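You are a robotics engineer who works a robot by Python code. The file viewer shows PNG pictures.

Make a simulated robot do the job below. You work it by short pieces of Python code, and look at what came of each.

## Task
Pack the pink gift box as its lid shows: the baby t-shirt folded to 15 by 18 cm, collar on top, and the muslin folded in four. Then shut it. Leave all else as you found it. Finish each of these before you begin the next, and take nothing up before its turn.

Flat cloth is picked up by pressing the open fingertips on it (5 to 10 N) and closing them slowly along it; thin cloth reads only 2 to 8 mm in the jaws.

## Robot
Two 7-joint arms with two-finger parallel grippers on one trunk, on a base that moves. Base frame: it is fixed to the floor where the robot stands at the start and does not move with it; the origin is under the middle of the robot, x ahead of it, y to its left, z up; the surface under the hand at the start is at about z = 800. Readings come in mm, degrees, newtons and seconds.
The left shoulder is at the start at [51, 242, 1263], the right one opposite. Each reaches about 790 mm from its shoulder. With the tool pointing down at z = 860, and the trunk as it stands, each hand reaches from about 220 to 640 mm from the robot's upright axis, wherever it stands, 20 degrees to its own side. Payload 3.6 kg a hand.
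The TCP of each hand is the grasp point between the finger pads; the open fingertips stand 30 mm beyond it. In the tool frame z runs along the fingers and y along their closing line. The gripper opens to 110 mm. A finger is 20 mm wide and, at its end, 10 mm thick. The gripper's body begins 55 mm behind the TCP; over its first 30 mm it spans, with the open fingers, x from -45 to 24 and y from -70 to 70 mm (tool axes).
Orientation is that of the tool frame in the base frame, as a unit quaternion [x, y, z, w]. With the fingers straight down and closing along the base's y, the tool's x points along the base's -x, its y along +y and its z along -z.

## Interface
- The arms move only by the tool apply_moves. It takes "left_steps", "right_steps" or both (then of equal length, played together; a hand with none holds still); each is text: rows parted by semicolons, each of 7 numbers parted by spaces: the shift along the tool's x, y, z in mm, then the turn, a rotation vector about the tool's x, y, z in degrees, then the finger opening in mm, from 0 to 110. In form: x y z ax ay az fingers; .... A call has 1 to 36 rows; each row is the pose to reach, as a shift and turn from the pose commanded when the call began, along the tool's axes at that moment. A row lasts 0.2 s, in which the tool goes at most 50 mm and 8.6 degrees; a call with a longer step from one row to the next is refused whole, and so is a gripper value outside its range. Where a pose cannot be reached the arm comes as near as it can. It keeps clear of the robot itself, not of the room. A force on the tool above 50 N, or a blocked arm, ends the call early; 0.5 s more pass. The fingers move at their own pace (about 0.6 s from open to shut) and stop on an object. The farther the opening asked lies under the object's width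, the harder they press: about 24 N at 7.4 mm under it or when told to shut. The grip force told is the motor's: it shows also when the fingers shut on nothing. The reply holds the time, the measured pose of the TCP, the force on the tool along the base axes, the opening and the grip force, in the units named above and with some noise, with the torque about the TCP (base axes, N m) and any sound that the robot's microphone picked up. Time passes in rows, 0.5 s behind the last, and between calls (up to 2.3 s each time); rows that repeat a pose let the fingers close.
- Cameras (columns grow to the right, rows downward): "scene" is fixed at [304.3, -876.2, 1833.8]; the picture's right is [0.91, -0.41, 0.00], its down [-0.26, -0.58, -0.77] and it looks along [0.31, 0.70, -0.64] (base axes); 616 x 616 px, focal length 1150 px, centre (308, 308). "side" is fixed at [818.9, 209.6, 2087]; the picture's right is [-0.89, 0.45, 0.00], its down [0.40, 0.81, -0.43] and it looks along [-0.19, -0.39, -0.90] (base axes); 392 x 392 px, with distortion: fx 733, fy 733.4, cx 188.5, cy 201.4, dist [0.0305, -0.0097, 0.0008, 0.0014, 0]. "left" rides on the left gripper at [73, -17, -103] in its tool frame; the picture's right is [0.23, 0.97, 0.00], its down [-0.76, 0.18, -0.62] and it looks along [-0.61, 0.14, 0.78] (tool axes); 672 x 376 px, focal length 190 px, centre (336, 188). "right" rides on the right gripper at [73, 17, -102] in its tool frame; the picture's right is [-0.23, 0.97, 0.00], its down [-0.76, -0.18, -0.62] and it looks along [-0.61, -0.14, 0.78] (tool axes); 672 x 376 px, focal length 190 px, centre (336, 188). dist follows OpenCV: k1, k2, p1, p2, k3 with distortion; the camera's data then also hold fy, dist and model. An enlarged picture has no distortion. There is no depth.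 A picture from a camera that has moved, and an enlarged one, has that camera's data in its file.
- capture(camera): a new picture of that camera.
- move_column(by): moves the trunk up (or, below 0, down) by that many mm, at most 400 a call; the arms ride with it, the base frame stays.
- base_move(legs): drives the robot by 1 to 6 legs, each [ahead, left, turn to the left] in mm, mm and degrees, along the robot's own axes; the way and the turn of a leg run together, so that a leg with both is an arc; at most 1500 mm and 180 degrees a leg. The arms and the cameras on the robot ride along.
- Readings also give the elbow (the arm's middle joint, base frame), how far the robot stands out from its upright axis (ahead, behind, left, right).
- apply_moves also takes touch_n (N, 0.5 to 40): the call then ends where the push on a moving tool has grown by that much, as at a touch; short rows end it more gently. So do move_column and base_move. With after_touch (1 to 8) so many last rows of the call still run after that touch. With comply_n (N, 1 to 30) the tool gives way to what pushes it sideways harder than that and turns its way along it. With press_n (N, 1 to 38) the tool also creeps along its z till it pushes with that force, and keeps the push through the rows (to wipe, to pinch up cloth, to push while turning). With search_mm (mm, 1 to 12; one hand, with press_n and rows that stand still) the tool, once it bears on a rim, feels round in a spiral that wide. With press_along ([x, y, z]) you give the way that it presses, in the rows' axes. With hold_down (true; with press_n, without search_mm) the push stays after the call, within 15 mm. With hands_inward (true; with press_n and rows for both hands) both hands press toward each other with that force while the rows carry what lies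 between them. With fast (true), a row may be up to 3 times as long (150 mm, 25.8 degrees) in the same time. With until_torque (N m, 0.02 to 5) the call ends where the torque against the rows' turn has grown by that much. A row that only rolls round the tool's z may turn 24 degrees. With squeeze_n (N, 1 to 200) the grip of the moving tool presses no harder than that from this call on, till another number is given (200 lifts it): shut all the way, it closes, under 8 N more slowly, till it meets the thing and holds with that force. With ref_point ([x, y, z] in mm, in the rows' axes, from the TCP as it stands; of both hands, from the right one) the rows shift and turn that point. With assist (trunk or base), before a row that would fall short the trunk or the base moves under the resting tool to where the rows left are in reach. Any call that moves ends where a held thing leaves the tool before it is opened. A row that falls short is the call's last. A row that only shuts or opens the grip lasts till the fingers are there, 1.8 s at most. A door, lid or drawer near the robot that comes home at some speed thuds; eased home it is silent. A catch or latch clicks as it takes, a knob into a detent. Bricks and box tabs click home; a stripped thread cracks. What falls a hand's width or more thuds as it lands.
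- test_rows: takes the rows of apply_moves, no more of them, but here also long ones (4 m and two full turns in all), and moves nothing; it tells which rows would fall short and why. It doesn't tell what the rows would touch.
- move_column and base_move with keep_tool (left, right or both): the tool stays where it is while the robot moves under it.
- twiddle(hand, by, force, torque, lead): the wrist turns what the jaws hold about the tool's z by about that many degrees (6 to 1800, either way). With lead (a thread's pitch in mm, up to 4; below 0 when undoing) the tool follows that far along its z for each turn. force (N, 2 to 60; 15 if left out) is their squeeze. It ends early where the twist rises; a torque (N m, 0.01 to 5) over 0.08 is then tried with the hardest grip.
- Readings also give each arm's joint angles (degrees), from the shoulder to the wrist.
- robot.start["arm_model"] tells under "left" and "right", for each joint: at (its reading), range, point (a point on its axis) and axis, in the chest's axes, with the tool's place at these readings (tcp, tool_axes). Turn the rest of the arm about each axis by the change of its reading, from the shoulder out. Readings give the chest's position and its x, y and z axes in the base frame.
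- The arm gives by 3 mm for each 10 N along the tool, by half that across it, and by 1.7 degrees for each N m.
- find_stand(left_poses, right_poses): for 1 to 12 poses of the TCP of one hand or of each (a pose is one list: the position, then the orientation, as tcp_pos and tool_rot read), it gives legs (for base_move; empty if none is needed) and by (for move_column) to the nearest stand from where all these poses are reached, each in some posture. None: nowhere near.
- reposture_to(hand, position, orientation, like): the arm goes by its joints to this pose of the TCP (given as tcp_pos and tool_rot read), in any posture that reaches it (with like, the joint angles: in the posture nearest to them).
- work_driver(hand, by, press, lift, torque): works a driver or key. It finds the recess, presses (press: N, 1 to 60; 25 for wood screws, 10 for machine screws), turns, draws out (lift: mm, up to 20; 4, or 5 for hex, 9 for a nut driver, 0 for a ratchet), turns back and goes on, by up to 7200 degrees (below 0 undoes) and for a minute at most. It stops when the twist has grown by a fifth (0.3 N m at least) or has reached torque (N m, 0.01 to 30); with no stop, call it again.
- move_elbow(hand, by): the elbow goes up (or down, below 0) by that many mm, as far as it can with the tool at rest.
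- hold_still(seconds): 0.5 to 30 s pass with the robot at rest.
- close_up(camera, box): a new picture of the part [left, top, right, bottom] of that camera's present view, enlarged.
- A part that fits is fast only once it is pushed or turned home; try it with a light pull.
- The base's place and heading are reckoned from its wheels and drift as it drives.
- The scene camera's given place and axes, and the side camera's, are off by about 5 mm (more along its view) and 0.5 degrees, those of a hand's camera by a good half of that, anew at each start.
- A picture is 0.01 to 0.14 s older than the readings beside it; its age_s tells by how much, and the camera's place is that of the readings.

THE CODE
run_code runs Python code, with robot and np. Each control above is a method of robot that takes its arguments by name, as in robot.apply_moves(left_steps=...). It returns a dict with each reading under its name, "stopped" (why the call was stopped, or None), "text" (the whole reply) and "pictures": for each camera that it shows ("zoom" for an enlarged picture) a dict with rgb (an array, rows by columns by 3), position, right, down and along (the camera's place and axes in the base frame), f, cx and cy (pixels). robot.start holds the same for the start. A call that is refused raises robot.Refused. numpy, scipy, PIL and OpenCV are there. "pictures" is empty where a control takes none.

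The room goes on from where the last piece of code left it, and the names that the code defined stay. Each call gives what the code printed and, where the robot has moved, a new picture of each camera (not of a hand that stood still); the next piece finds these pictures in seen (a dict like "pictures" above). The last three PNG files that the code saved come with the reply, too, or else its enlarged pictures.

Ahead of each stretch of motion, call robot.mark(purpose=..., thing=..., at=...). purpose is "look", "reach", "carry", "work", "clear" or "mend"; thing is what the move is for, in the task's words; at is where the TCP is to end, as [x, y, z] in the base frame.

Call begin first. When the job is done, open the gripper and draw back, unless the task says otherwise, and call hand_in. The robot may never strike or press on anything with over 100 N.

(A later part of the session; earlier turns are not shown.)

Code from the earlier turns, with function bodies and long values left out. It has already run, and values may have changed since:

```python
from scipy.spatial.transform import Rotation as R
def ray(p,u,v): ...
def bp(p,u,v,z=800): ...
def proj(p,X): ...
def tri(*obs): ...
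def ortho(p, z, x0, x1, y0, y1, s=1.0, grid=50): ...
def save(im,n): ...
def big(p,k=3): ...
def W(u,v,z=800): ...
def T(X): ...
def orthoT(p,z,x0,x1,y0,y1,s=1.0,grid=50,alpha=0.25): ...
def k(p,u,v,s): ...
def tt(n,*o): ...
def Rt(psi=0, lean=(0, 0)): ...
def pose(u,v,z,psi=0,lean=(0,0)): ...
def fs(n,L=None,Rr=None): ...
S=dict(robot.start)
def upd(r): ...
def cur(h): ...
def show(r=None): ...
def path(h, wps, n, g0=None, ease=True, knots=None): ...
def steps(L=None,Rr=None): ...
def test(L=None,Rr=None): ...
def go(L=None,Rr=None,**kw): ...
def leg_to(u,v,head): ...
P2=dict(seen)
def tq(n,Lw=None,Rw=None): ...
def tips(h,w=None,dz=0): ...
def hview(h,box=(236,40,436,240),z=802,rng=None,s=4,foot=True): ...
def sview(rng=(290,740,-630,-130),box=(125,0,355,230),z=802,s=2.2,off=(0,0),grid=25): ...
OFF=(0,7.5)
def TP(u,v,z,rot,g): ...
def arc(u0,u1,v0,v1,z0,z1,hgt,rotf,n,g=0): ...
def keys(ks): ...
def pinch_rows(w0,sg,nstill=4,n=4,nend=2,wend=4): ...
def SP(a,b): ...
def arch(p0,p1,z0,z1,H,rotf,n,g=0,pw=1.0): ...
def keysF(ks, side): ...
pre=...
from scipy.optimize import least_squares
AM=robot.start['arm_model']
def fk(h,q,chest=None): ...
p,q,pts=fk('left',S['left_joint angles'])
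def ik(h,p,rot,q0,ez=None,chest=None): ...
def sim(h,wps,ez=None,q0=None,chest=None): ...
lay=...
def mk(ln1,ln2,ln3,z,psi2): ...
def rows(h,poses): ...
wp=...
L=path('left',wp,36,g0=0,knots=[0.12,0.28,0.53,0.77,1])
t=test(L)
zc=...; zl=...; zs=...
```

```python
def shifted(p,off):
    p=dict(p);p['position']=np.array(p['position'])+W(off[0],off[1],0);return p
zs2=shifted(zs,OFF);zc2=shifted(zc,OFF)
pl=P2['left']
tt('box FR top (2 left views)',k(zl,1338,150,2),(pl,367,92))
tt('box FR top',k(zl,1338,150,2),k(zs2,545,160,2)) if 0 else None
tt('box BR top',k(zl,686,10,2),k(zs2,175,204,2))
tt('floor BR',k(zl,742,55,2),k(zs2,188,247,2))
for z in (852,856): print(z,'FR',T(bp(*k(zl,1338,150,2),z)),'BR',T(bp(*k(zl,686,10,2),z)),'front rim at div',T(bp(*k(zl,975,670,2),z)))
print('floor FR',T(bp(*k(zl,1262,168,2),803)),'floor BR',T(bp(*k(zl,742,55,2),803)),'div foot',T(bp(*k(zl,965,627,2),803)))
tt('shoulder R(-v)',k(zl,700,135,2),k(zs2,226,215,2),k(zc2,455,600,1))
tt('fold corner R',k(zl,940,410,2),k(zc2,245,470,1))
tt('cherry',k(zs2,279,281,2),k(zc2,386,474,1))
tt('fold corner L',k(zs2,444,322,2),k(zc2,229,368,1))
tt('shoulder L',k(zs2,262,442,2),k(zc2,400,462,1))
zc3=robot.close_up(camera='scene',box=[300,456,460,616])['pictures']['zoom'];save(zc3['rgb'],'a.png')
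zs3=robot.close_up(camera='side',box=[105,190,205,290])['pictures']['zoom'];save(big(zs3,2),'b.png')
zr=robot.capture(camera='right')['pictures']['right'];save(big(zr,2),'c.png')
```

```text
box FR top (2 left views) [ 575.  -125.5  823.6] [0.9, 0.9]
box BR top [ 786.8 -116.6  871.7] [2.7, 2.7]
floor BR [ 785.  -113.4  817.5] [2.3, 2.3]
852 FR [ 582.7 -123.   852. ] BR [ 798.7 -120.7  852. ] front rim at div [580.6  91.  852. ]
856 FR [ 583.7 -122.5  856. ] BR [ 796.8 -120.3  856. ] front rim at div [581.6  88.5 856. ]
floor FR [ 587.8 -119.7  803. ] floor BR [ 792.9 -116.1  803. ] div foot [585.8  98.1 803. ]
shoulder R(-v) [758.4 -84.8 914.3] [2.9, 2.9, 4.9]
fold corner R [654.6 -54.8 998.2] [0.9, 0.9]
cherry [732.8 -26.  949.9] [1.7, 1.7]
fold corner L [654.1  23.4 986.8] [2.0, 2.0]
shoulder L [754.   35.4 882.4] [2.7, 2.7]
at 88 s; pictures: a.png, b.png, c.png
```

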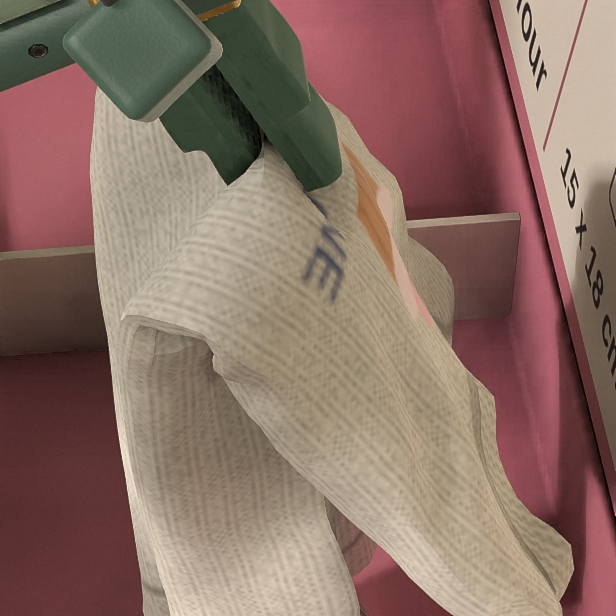

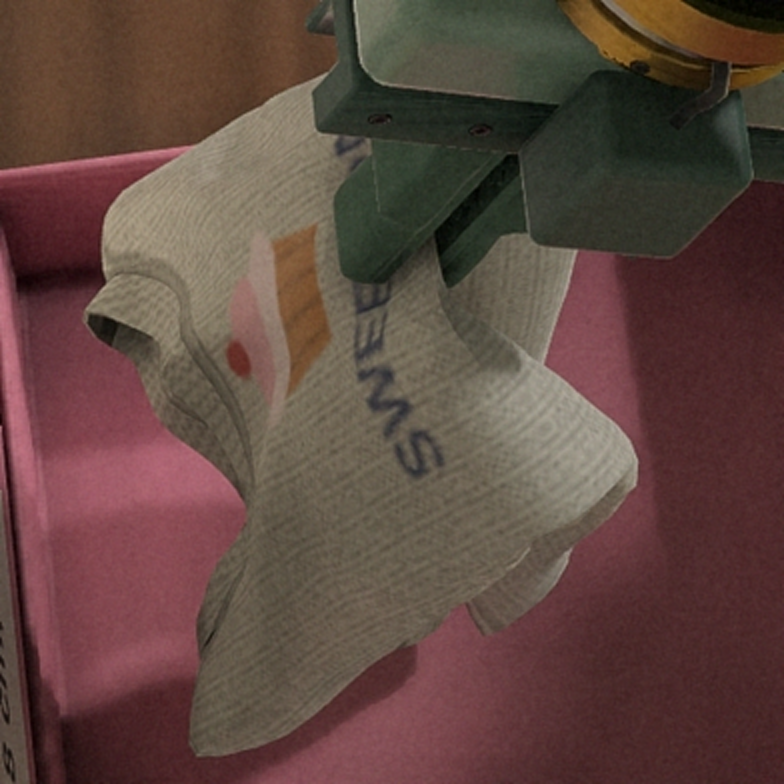

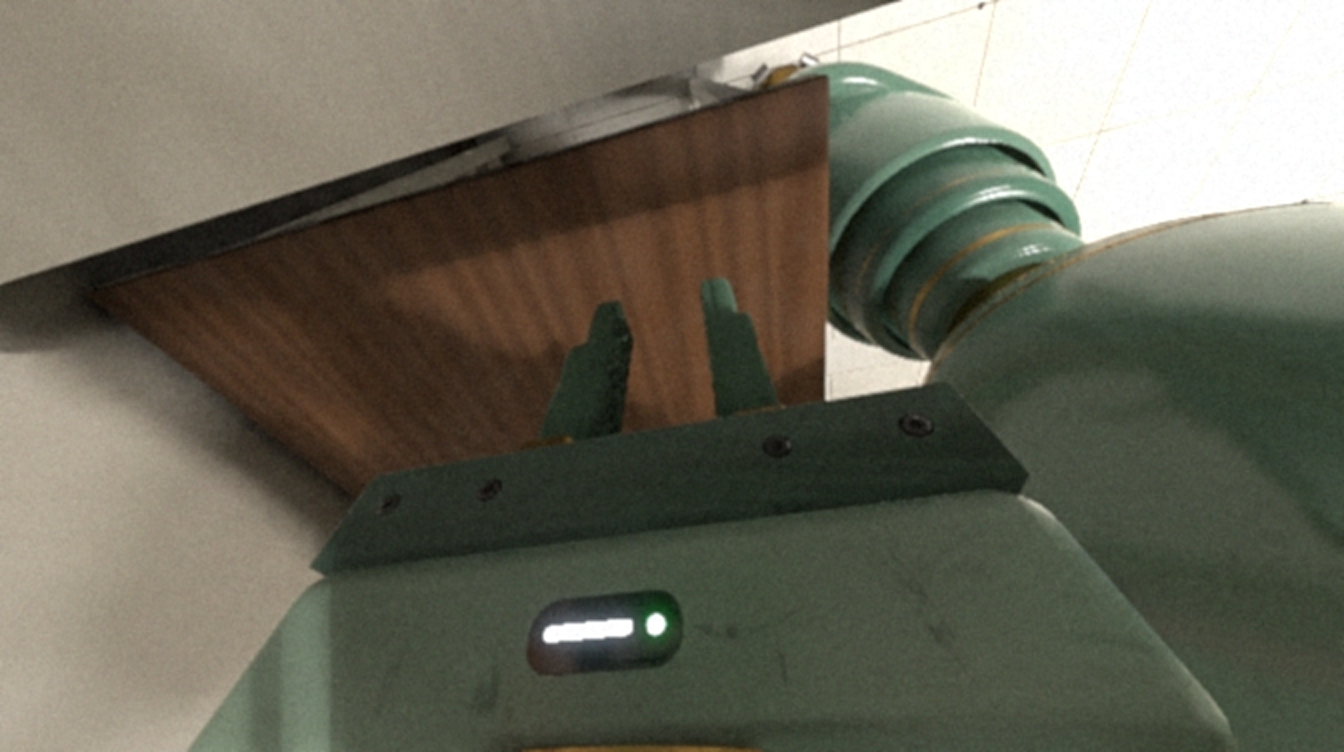

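```python
zs3=shifted(zs3,OFF);zc3=shifted(zc3,OFF)
tt('hem L',k(zs3,490,632,2),k(zc3,150,612,1))
for z in (860,880,900,920): print(z,'hemL',T(bp(*k(zs3,490,632,2),z)),'hemR',T(bp(*k(zl,925,300,2),z)))
L=path('left',[TP(706,-9,978,Rt(90,(-32,0)),0),TP(728,-7,948,Rt(90,(-40,0)),0)],8,g0=0)
t=test(L)
if 'every row' in t['text']:
    robot.mark(purpose='carry',thing='baby t-shirt',at=[float(x) for x in L[-1][0]])
    r=go(L)
    def boxpics():
        global zl,zc,zs
        zl=robot.close_up(camera='left',box=[136,0,536,230])['pictures']['zoom'];save(big(zl,2),'a.png')
        zc=shifted(robot.close_up(camera='scene',box=[240,376,480,616])['pictures']['zoom'],OFF);save(zc['rgb'],'b.png')
        zs=shifted(robot.close_up(camera='side',box=[90,185,250,345])['pictures']['zoom'],OFF);save(big(zs,2),'c.png')
    boxpics()
```

```text
hem L [675.9  -8.  808.7] [6.6, 6.6]
860 hemL [683.5  10.3 860. ] hemR [675.1 -56.1 860. ]
880 hemL [684.   17.7 880. ] hemR [673.7 -58.5 880. ]
900 hemL [684.4  25.1 900. ] hemR [672.3 -60.9 900. ]
920 hemL [684.8  32.6 920. ] hemR [670.9 -63.3 920. ]
TEST: every row is in reach
left T [708.2  -7.4 970.3] tip [727.6  -7.4 947.4] z [ 0.64 -0.   -0.76] psi 90.1 F [0.5, 0.5, -0.3] w 4.5 g 23.6 q [117, 57, -119, 97, 78, -52, 158] el [ 344.1  134.2 1191.9]
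right T [ 402.  -570.4  944.3] tip [ 401.8 -570.3  914.3] z [-0.01  0.   -1.  ] psi 90.1 F [0.0, -0.3, 0.4] w 30.3 g 0.1 q [100, 60, -94, 144, 120, -106, 27] el [ 343.  -854.5 1150.1]
t 90.3 base [-39.9, -362.6, -18.4] out [660.0, 300.0, 560.0, 560.0] chest [ 141.4 -356.7 1154.3]
at 91 s; pictures: scene, left, side, a.png, b.png, c.png
```

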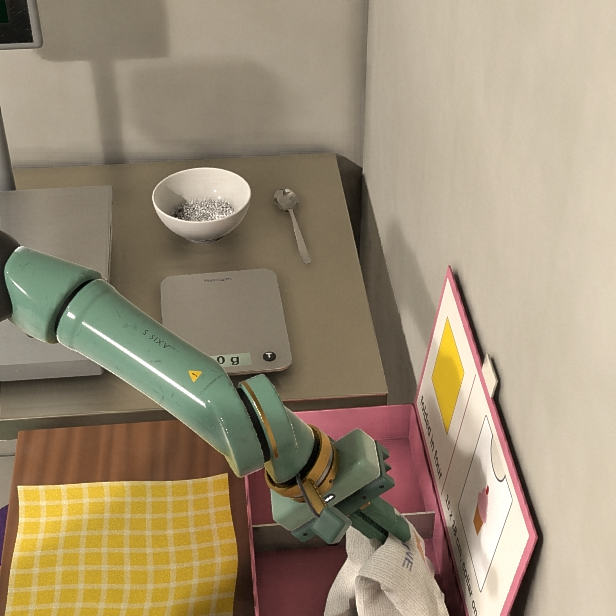

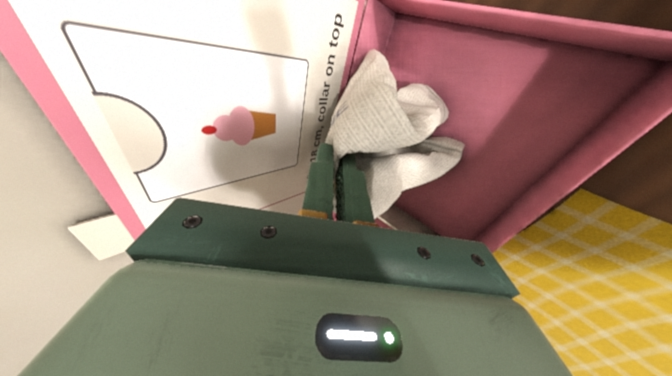

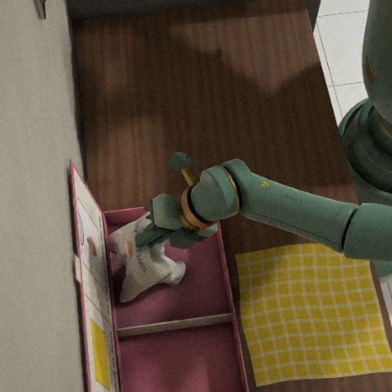

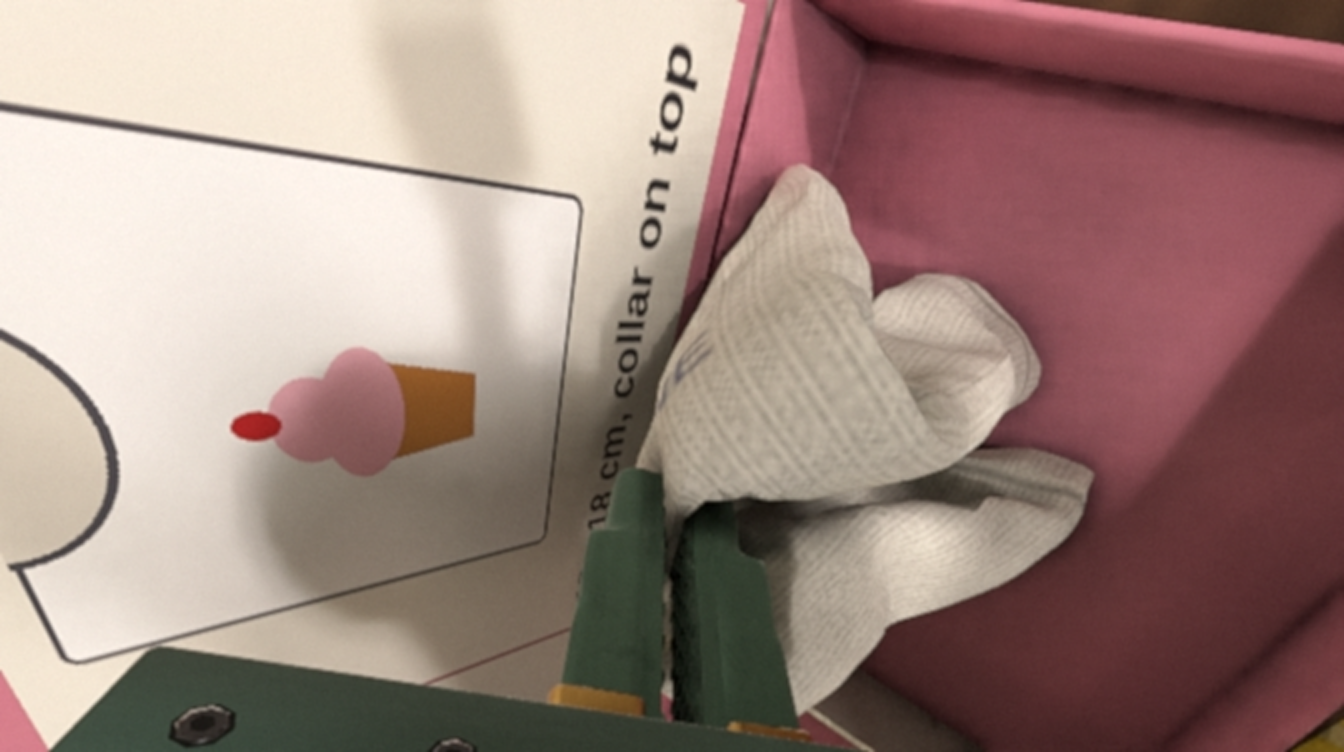

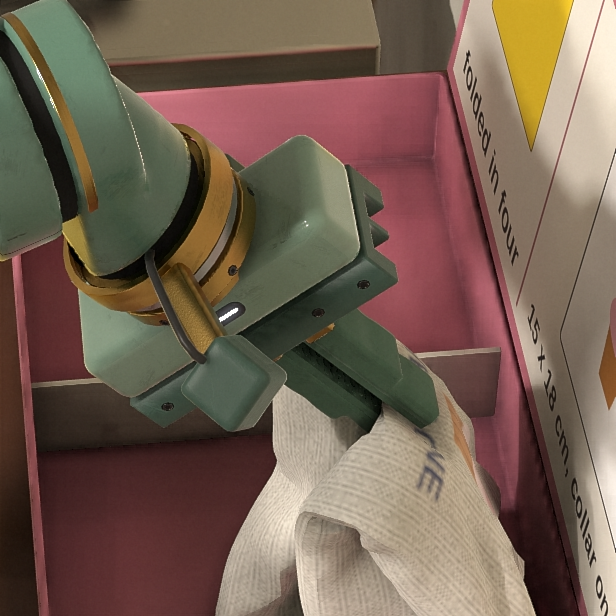

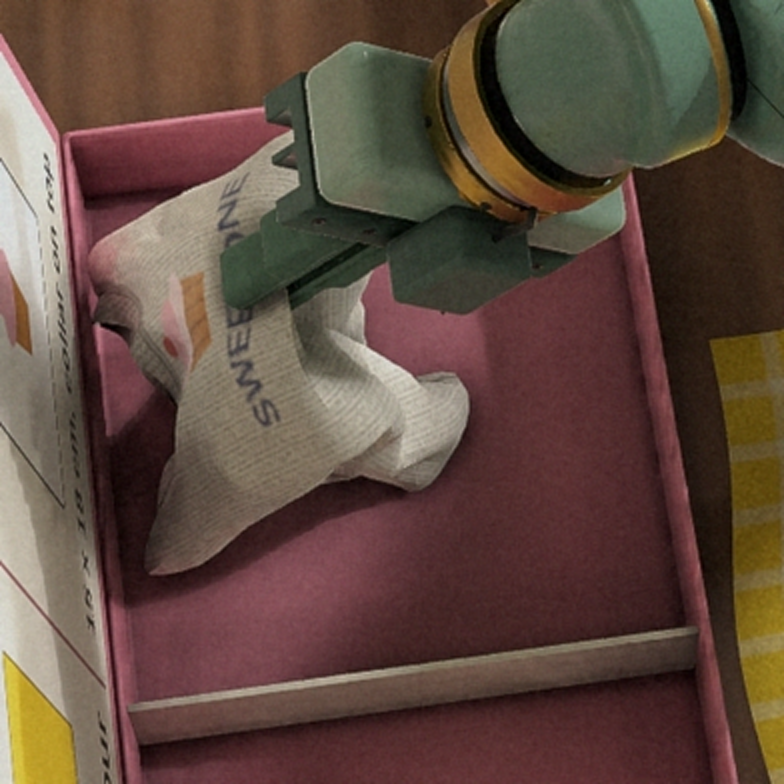

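```python
wp=[TP(732,-8,992,Rt(90,(-38,0)),0),TP(770,-9,992,Rt(90,(-38,0)),0),TP(770,-9,976,Rt(90,(-38,0)),0),TP(738,-9,951,Rt(90,(-38,0)),0),TP(706,-10,927,Rt(90,(-36,0)),0),TP(662,-10,882,Rt(90,(-28,0)),0)]
L=path('left',wp,26,g0=0,knots=[0.17,0.36,0.47,0.63,0.78,1])
t=test(L)
if 'every row' in t['text']:
    robot.mark(purpose='carry',thing='baby t-shirt',at=[float(x) for x in L[-1][0]])
    r=go(L);boxpics()
```

```text
TEST: every row is in reach
left T [648.5  -9.3 908.8] tip [662.5  -9.4 882.3] z [ 0.47 -0.   -0.88] psi 89.7 F [0.1, 0.7, -0.2] w 4.5 g 24.5 q [115, 60, -123, 103, 85, -57, 158] el [ 335.2  142.5 1180.8]
right T [ 401.9 -570.3  944.4] tip [ 401.7 -570.2  914.4] z [-0.01  0.   -1.  ] psi 90.1 F [-0.1, -0.1, 0.1] w 30.3 g 0.0 q [100, 60, -94, 144, 120, -106, 27] el [ 343.  -854.5 1150.1]
t 96.4 base [-39.9, -362.6, -18.4] out [600.0, 300.0, 570.0, 560.0] chest [ 141.4 -356.7 1154.3]
at 97 s; pictures: scene, left, side, a.png, b.png, c.png
```

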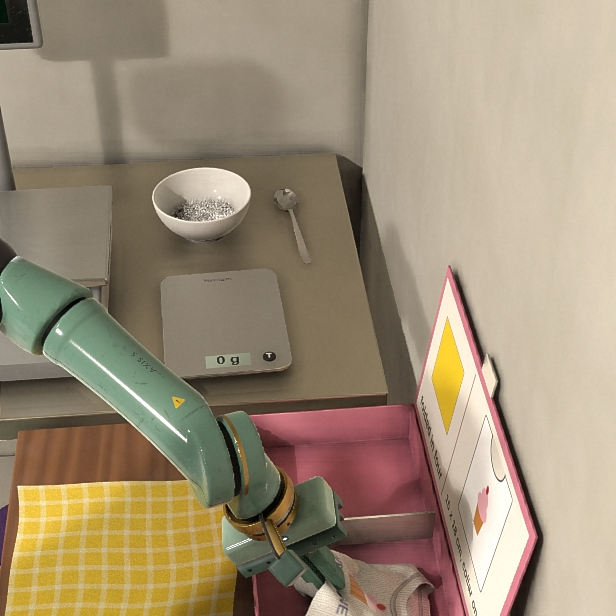

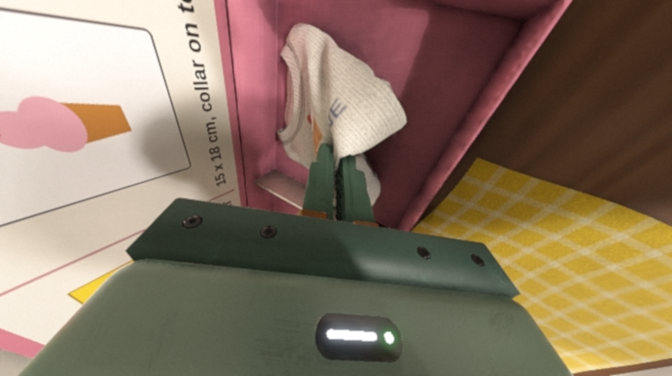

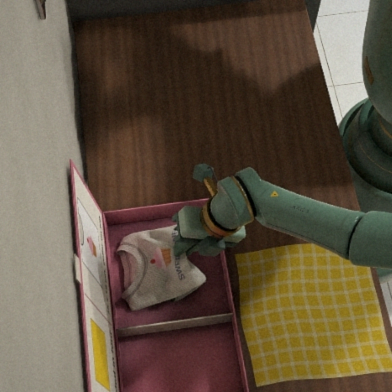

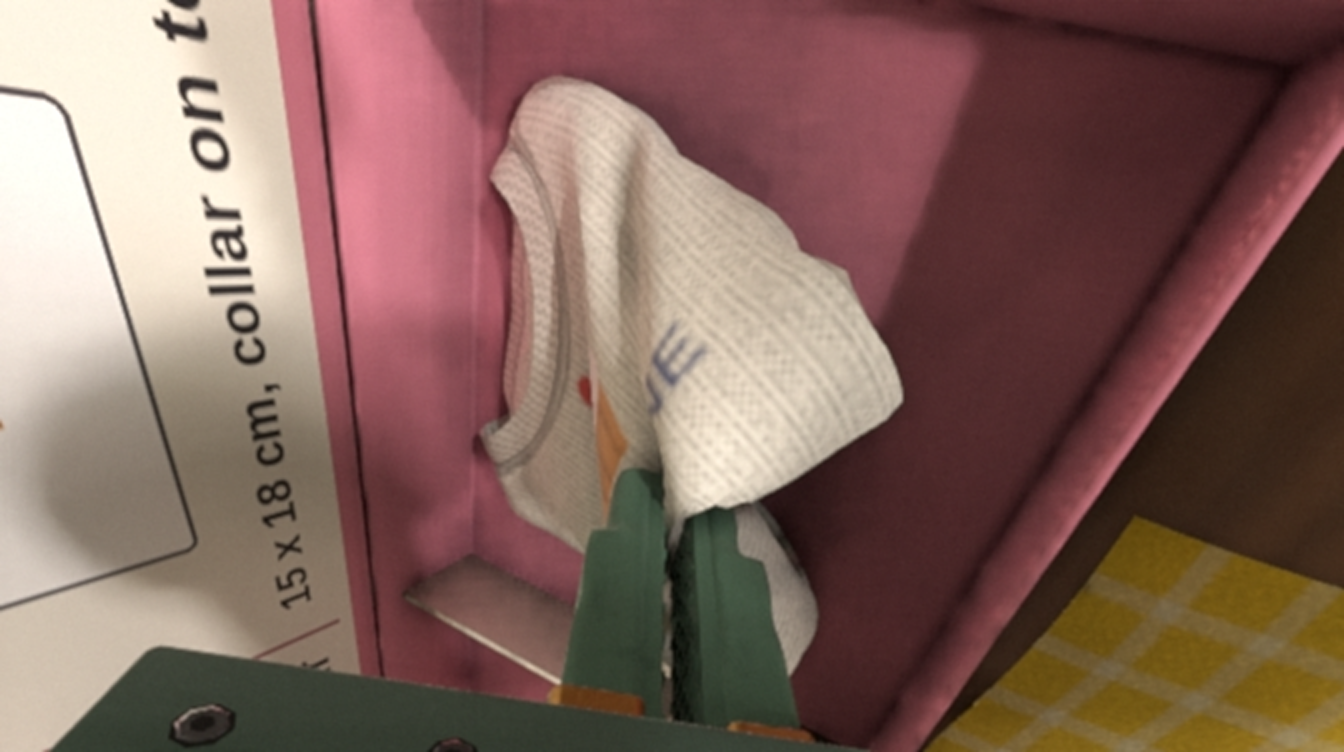

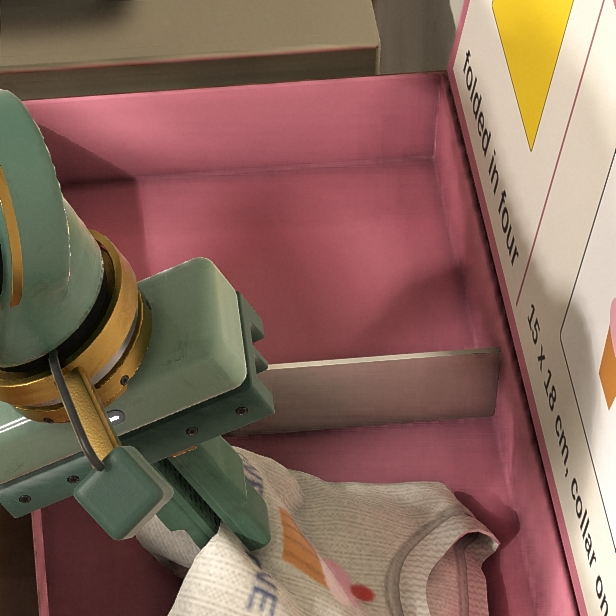

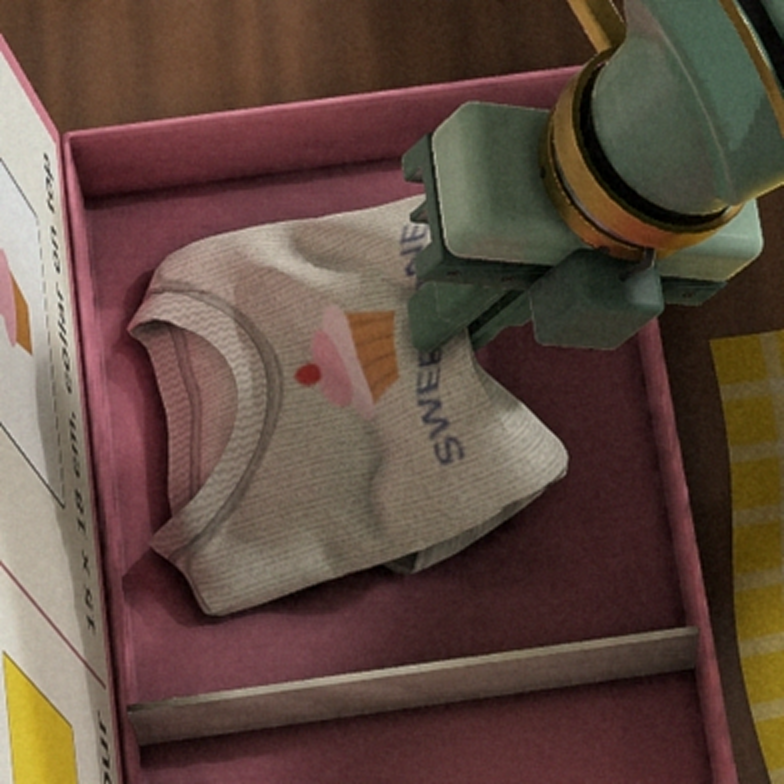

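```python
z=shifted(robot.close_up(camera='side',box=[145,262,211,328])['pictures']['zoom'],OFF);save(big(z,2),'a.png')
print(T(bp(*k(zs,410,572,2),806)),T(bp(*k(zs,385,568,2),806)))
tt('tipL',k(zs,151,545,2),k(zc,497,545,1),k(zl,482,432,2))
tt('tipR',k(zs,130,328,2),k(zl,490,178,2))
tt('shoulderL',k(zs,212,614,2),k(zc,443,484,1))
tt('cherry',k(zs,307,375,2),k(zc,362,594,1),k(zl,586,390,2))
z=robot.close_up(camera='left',box=[330,130,420,220])['pictures']['zoom'];save(z['rgb'],'b.png')
```

```text
[679.   51.2 806. ] [688.   48.4 806. ]
tipL [775.8  26.8 808.8] [3.0, 8.5, 8.3]
tipR [772.4 -55.3 820.9] [1.2, 1.2]
shoulderL [756.4  55.2 802. ] [2.6, 2.6]
cherry [710.7 -18.5 841.7] [3.1, 5.7, 6.1]
at 97 s; pictures: a.png, b.png
```

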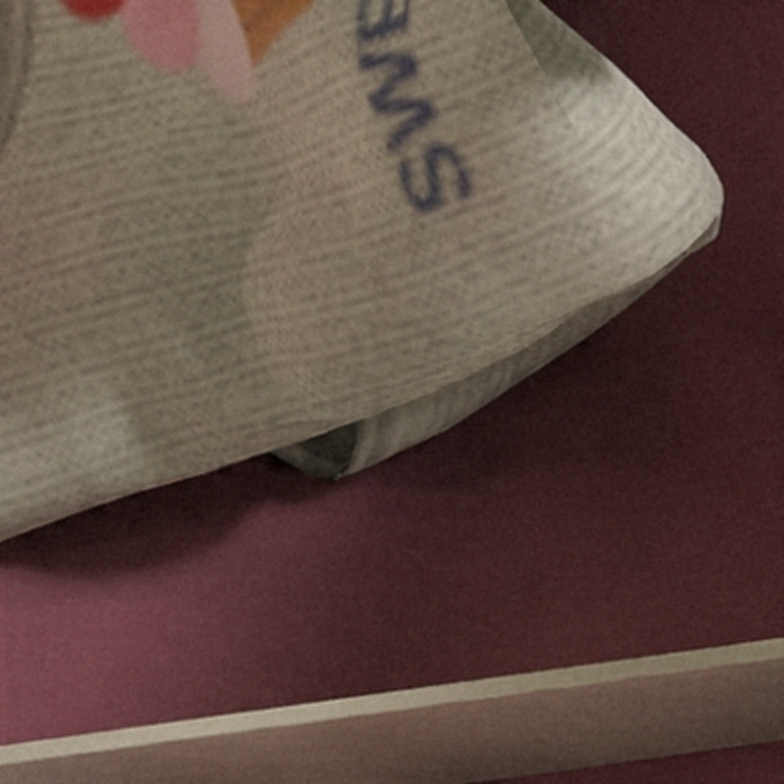

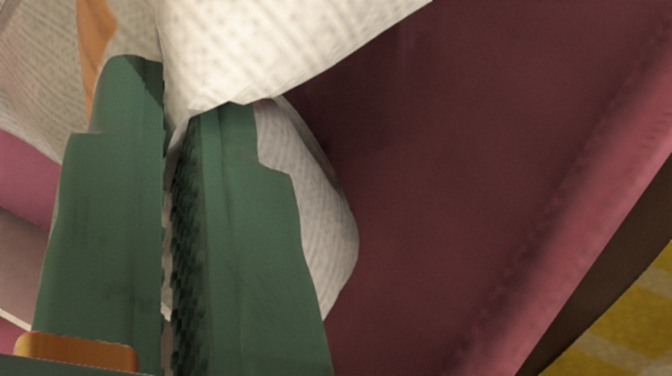

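```python
tt('foldL',k(zs,568,462,2),k(zc,136,520,1),k(zl,815,625,2))
for zz in (840,860,880): print(T(bp(*k(zs,568,462,2),zz)),T(bp(*k(zl,903,395,2),zz)))
z=shifted(robot.close_up(camera='side',box=[155,280,195,320])['pictures']['zoom'],OFF);im=big(z,2).astype(float);save(np.clip((im/255)**0.7*300,0,255).astype('u1'),'a.png')
z=shifted(robot.close_up(camera='scene',box=[270,540,370,616])['pictures']['zoom'],OFF);save(z['rgb'],'b.png')
```

```text
foldL [621.   27.4 836.9] [4.3, 4.5, 3.7]
[617.   28.7 840. ] [627.3 -43.5 840. ]
[618.5  35.7 860. ] [625.8 -48.1 860. ]
[620.   42.7 880. ] [624.4 -52.8 880. ]
at 97 s; pictures: a.png, b.png
```

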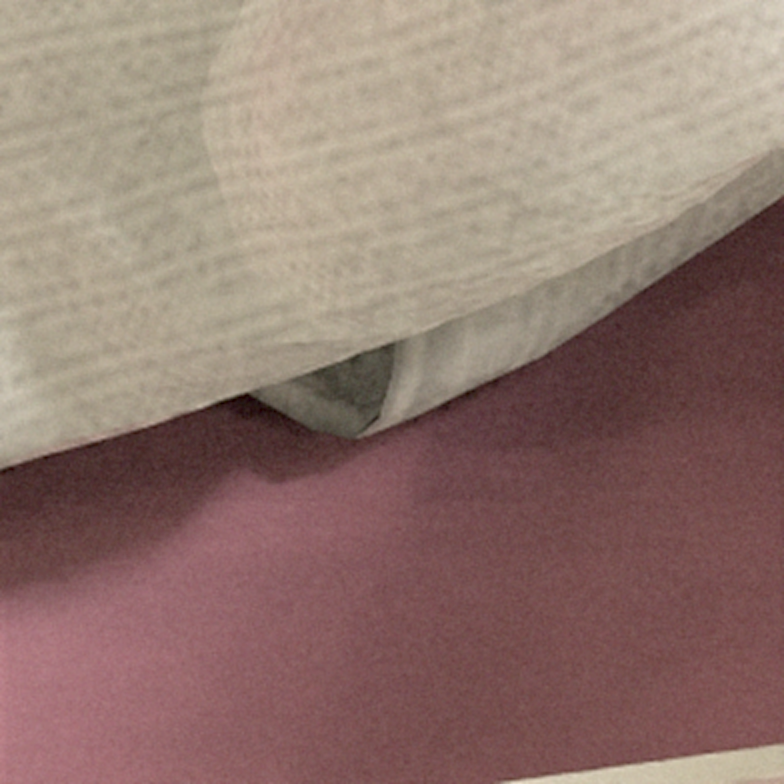

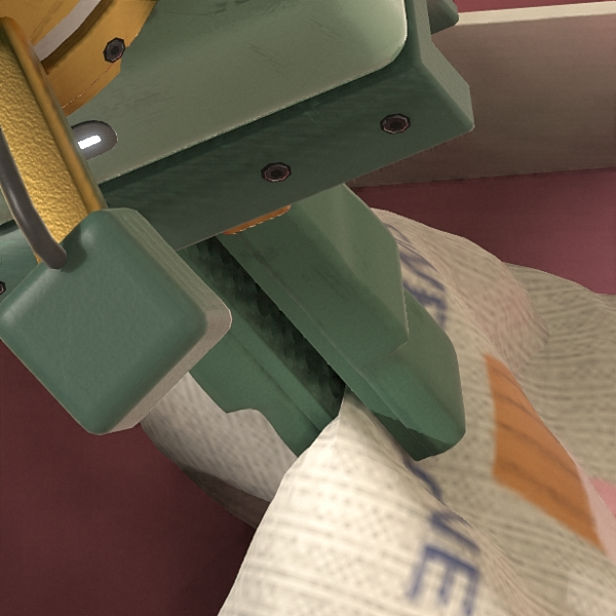

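```python
L=path('left',[TP(643,-10,850,Rt(90,(-16,0)),0),TP(635,-10,817,Rt(90,(-3,0)),0)],9,g0=0)
t=test(L)
if 'every row' in t['text']:
    robot.mark(purpose='carry',thing='baby t-shirt',at=[float(x) for x in L[-1][0]])
    r=go(L);boxpics()
```

```text
TEST: every row is in reach
left T [633.2  -9.8 848. ] tip [634.9  -9.7 818. ] z [ 0.06  0.   -1.  ] psi 90.1 F [0.8, -0.1, 1.5] w 4.2 g 24.7 q [108, 48, -123, 83, 117, -71, 142] el [ 385.9  100.9 1164.2]
right T [ 401.7 -570.4  944.4] tip [ 401.5 -570.3  914.4] z [-0.01  0.   -1.  ] psi 90.1 F [-0.3, 0.1, 0.2] w 30.3 g 0.0 q [100, 60, -94, 144, 120, -106, 27] el [ 343.  -854.5 1150.1]
t 98.8 base [-39.9, -362.6, -18.4] out [610.0, 300.0, 530.0, 560.0] chest [ 141.  -356.8 1154.4]
at 100 s; pictures: scene, left, side, a.png, b.png, c.png
```

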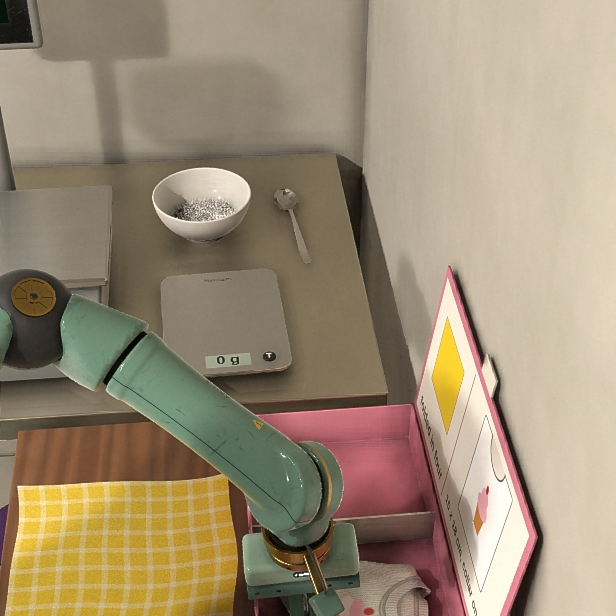

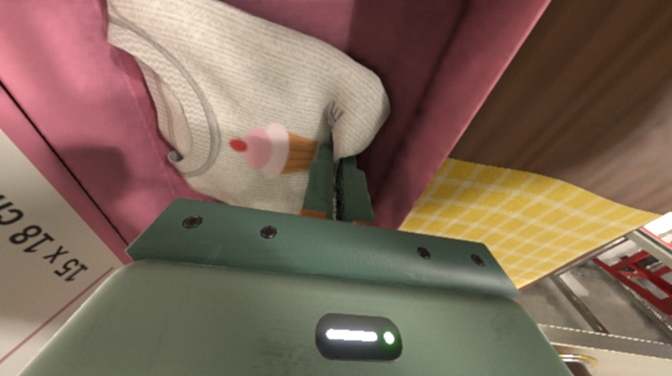

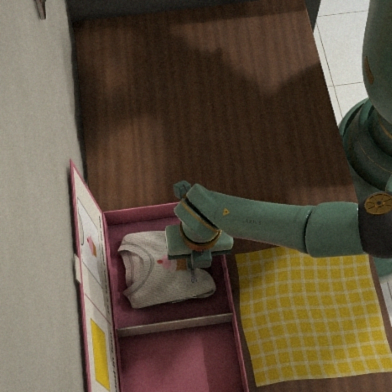

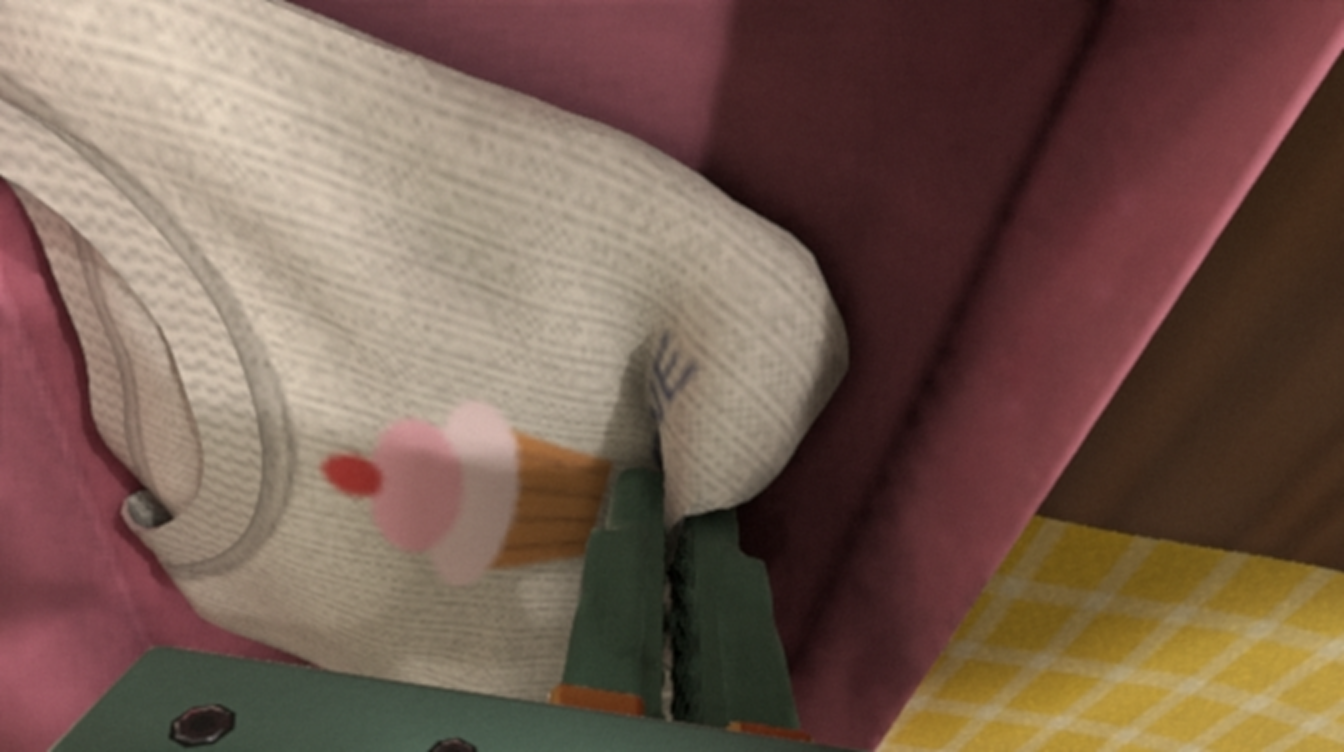

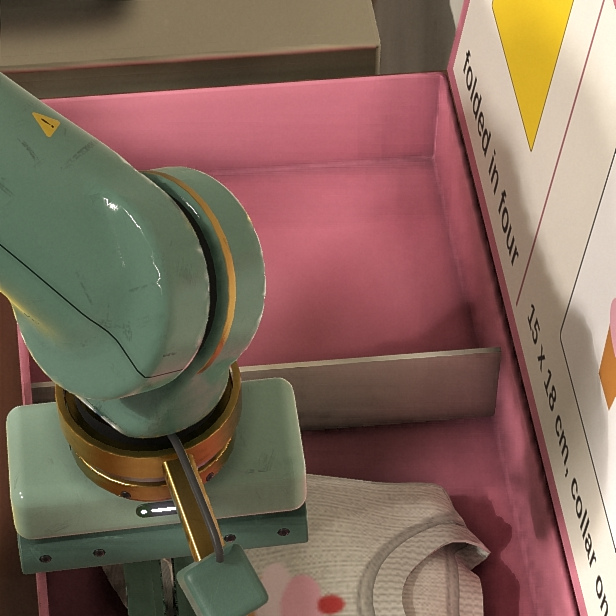

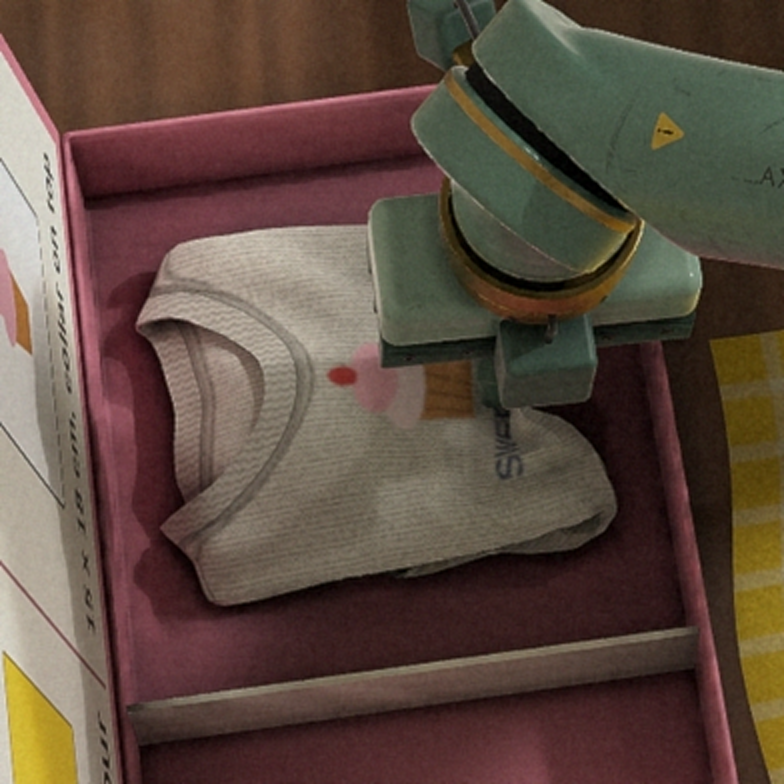

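```python
L=keys([(0,635,-9.7,818,90,-3,0,0),(1,630,-10,819,90,-2,0,14),(2,626,-10,820,90,0,0,24),(3,624,-10,865,90,0,0,24),(5,590,-10,950,80,-10,0,24)])
t=test(L)
if 'every row' in t['text']:
    robot.mark(purpose='clear',thing='baby t-shirt',at=[float(x) for x in L[-1][0]])
    r=go(L);boxpics()
    save(orthoT(zs,822,570,810,-140,110,3.5,10,0.12),'b.png')
```

```text
TEST: every row is in reach
left T [584.8 -10.5 978.8] tip [590.1 -10.5 949.3] z [ 0.17  0.   -0.98] psi 80.4 F [0.3, 0.1, -0.2] w 24.3 g 0.1 q [127, 62, -121, 107, 118, -86, 147] el [ 314.8  149.7 1212. ]
right T [ 402.1 -570.5  944.2] tip [ 401.9 -570.4  914.2] z [-0.01  0.   -1.  ] psi 90.1 F [-0.1, -0.2, -0.1] w 30.3 g 0.1 q [100, 60, -94, 144, 120, -106, 27] el [ 343.  -854.5 1150.1]
t 104.8 base [-39.9, -362.6, -18.4] out [560.0, 300.0, 580.0, 560.0] chest [ 141.5 -356.7 1154.3]
at 105 s; pictures: scene, left, side, a.png, c.png, b.png
```

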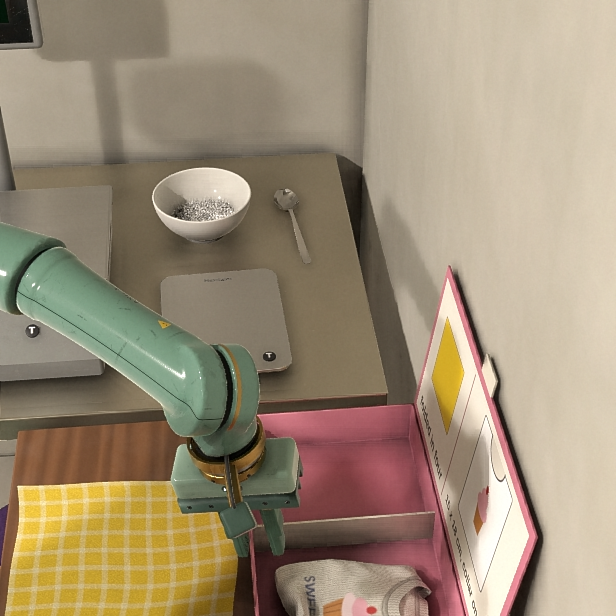

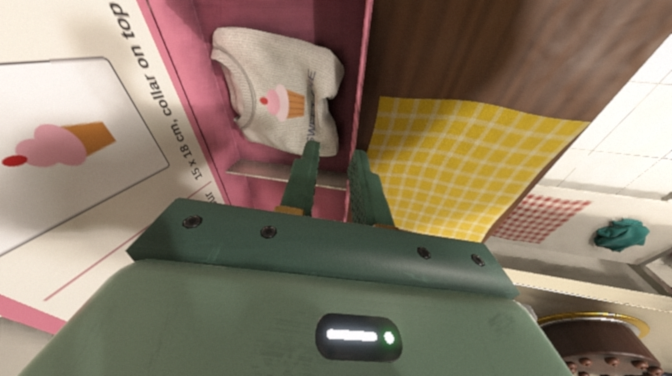

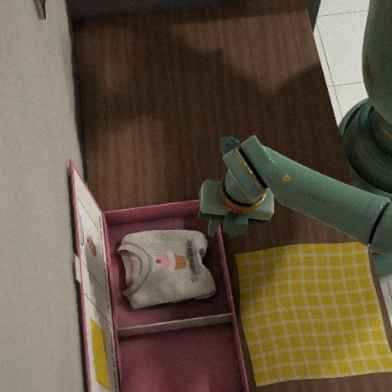

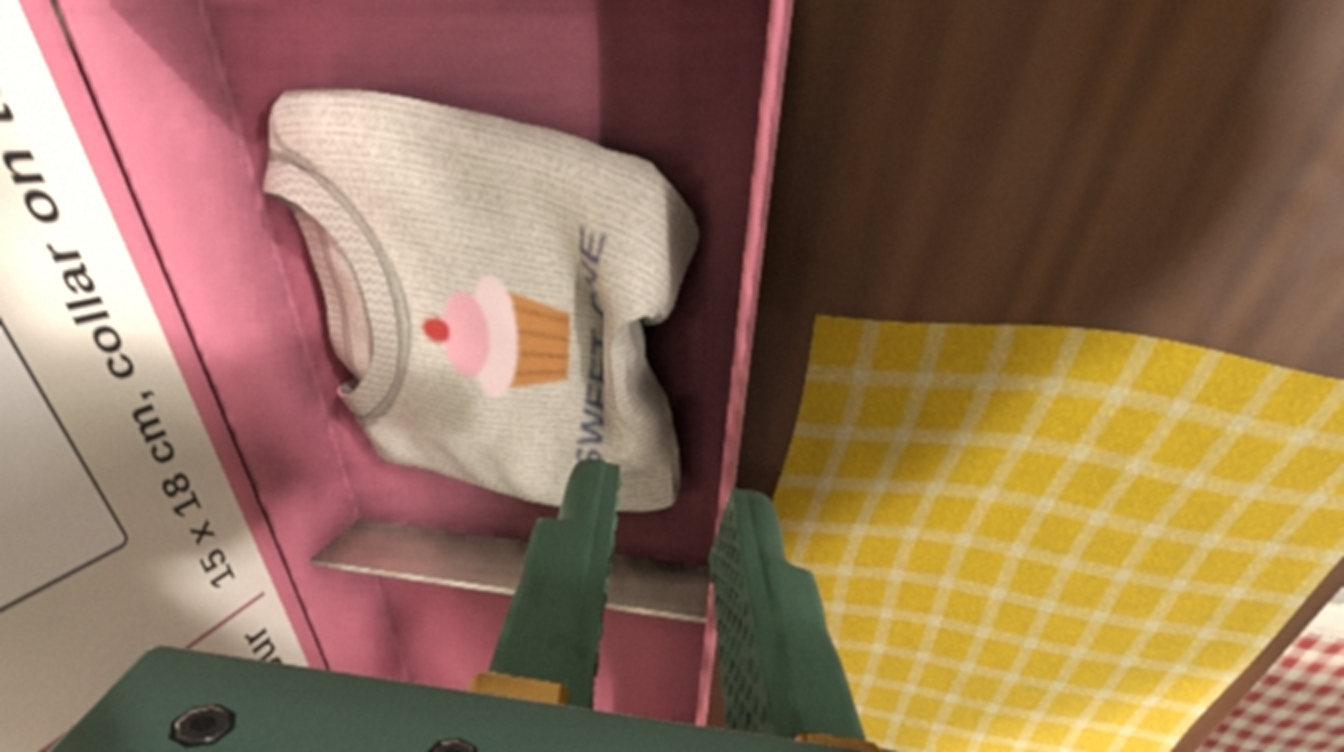

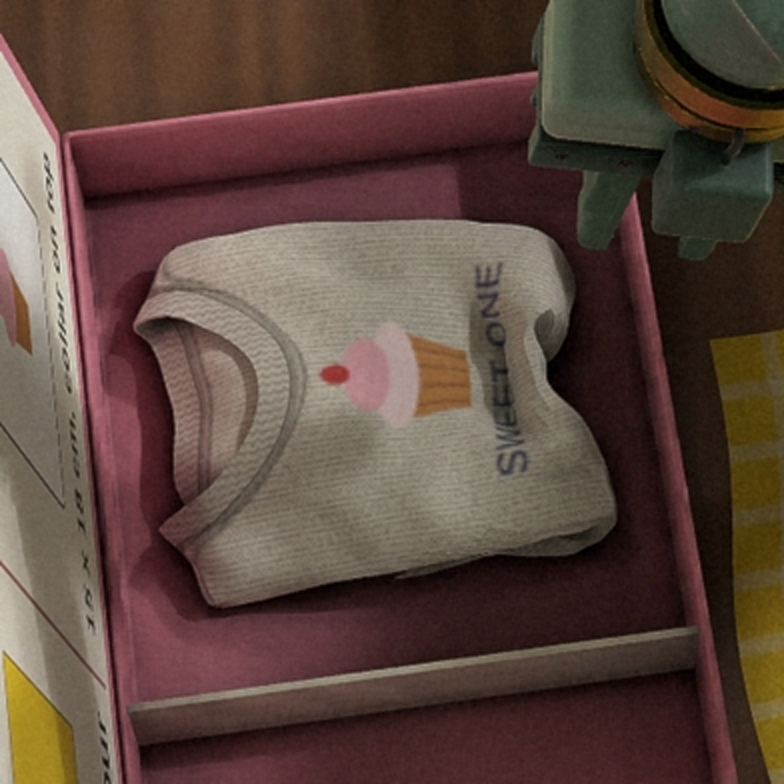

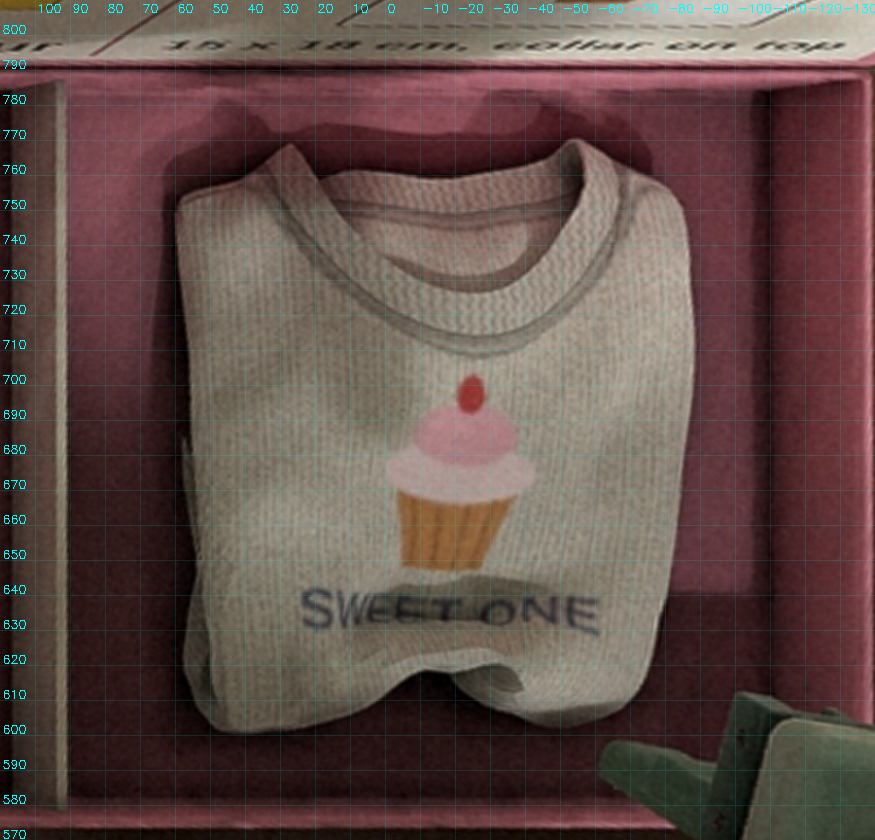

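```python
zc=shifted(robot.close_up(camera='scene',box=[262,516,442,616])['pictures']['zoom'],OFF);save(big(zc,2),'a.png');print(zc['rgb'].shape)
zl2=robot.close_up(camera='left',box=[195,10,365,170])['pictures']['zoom'];save(big(zl2,2),'b.png')
zs2=shifted(robot.close_up(camera='side',box=[112,215,222,325])['pictures']['zoom'],OFF);save(big(zs2,3),'c.png')
```

```text
(616, 616, 3)
at 105 s; pictures: a.png, b.png, c.png
```

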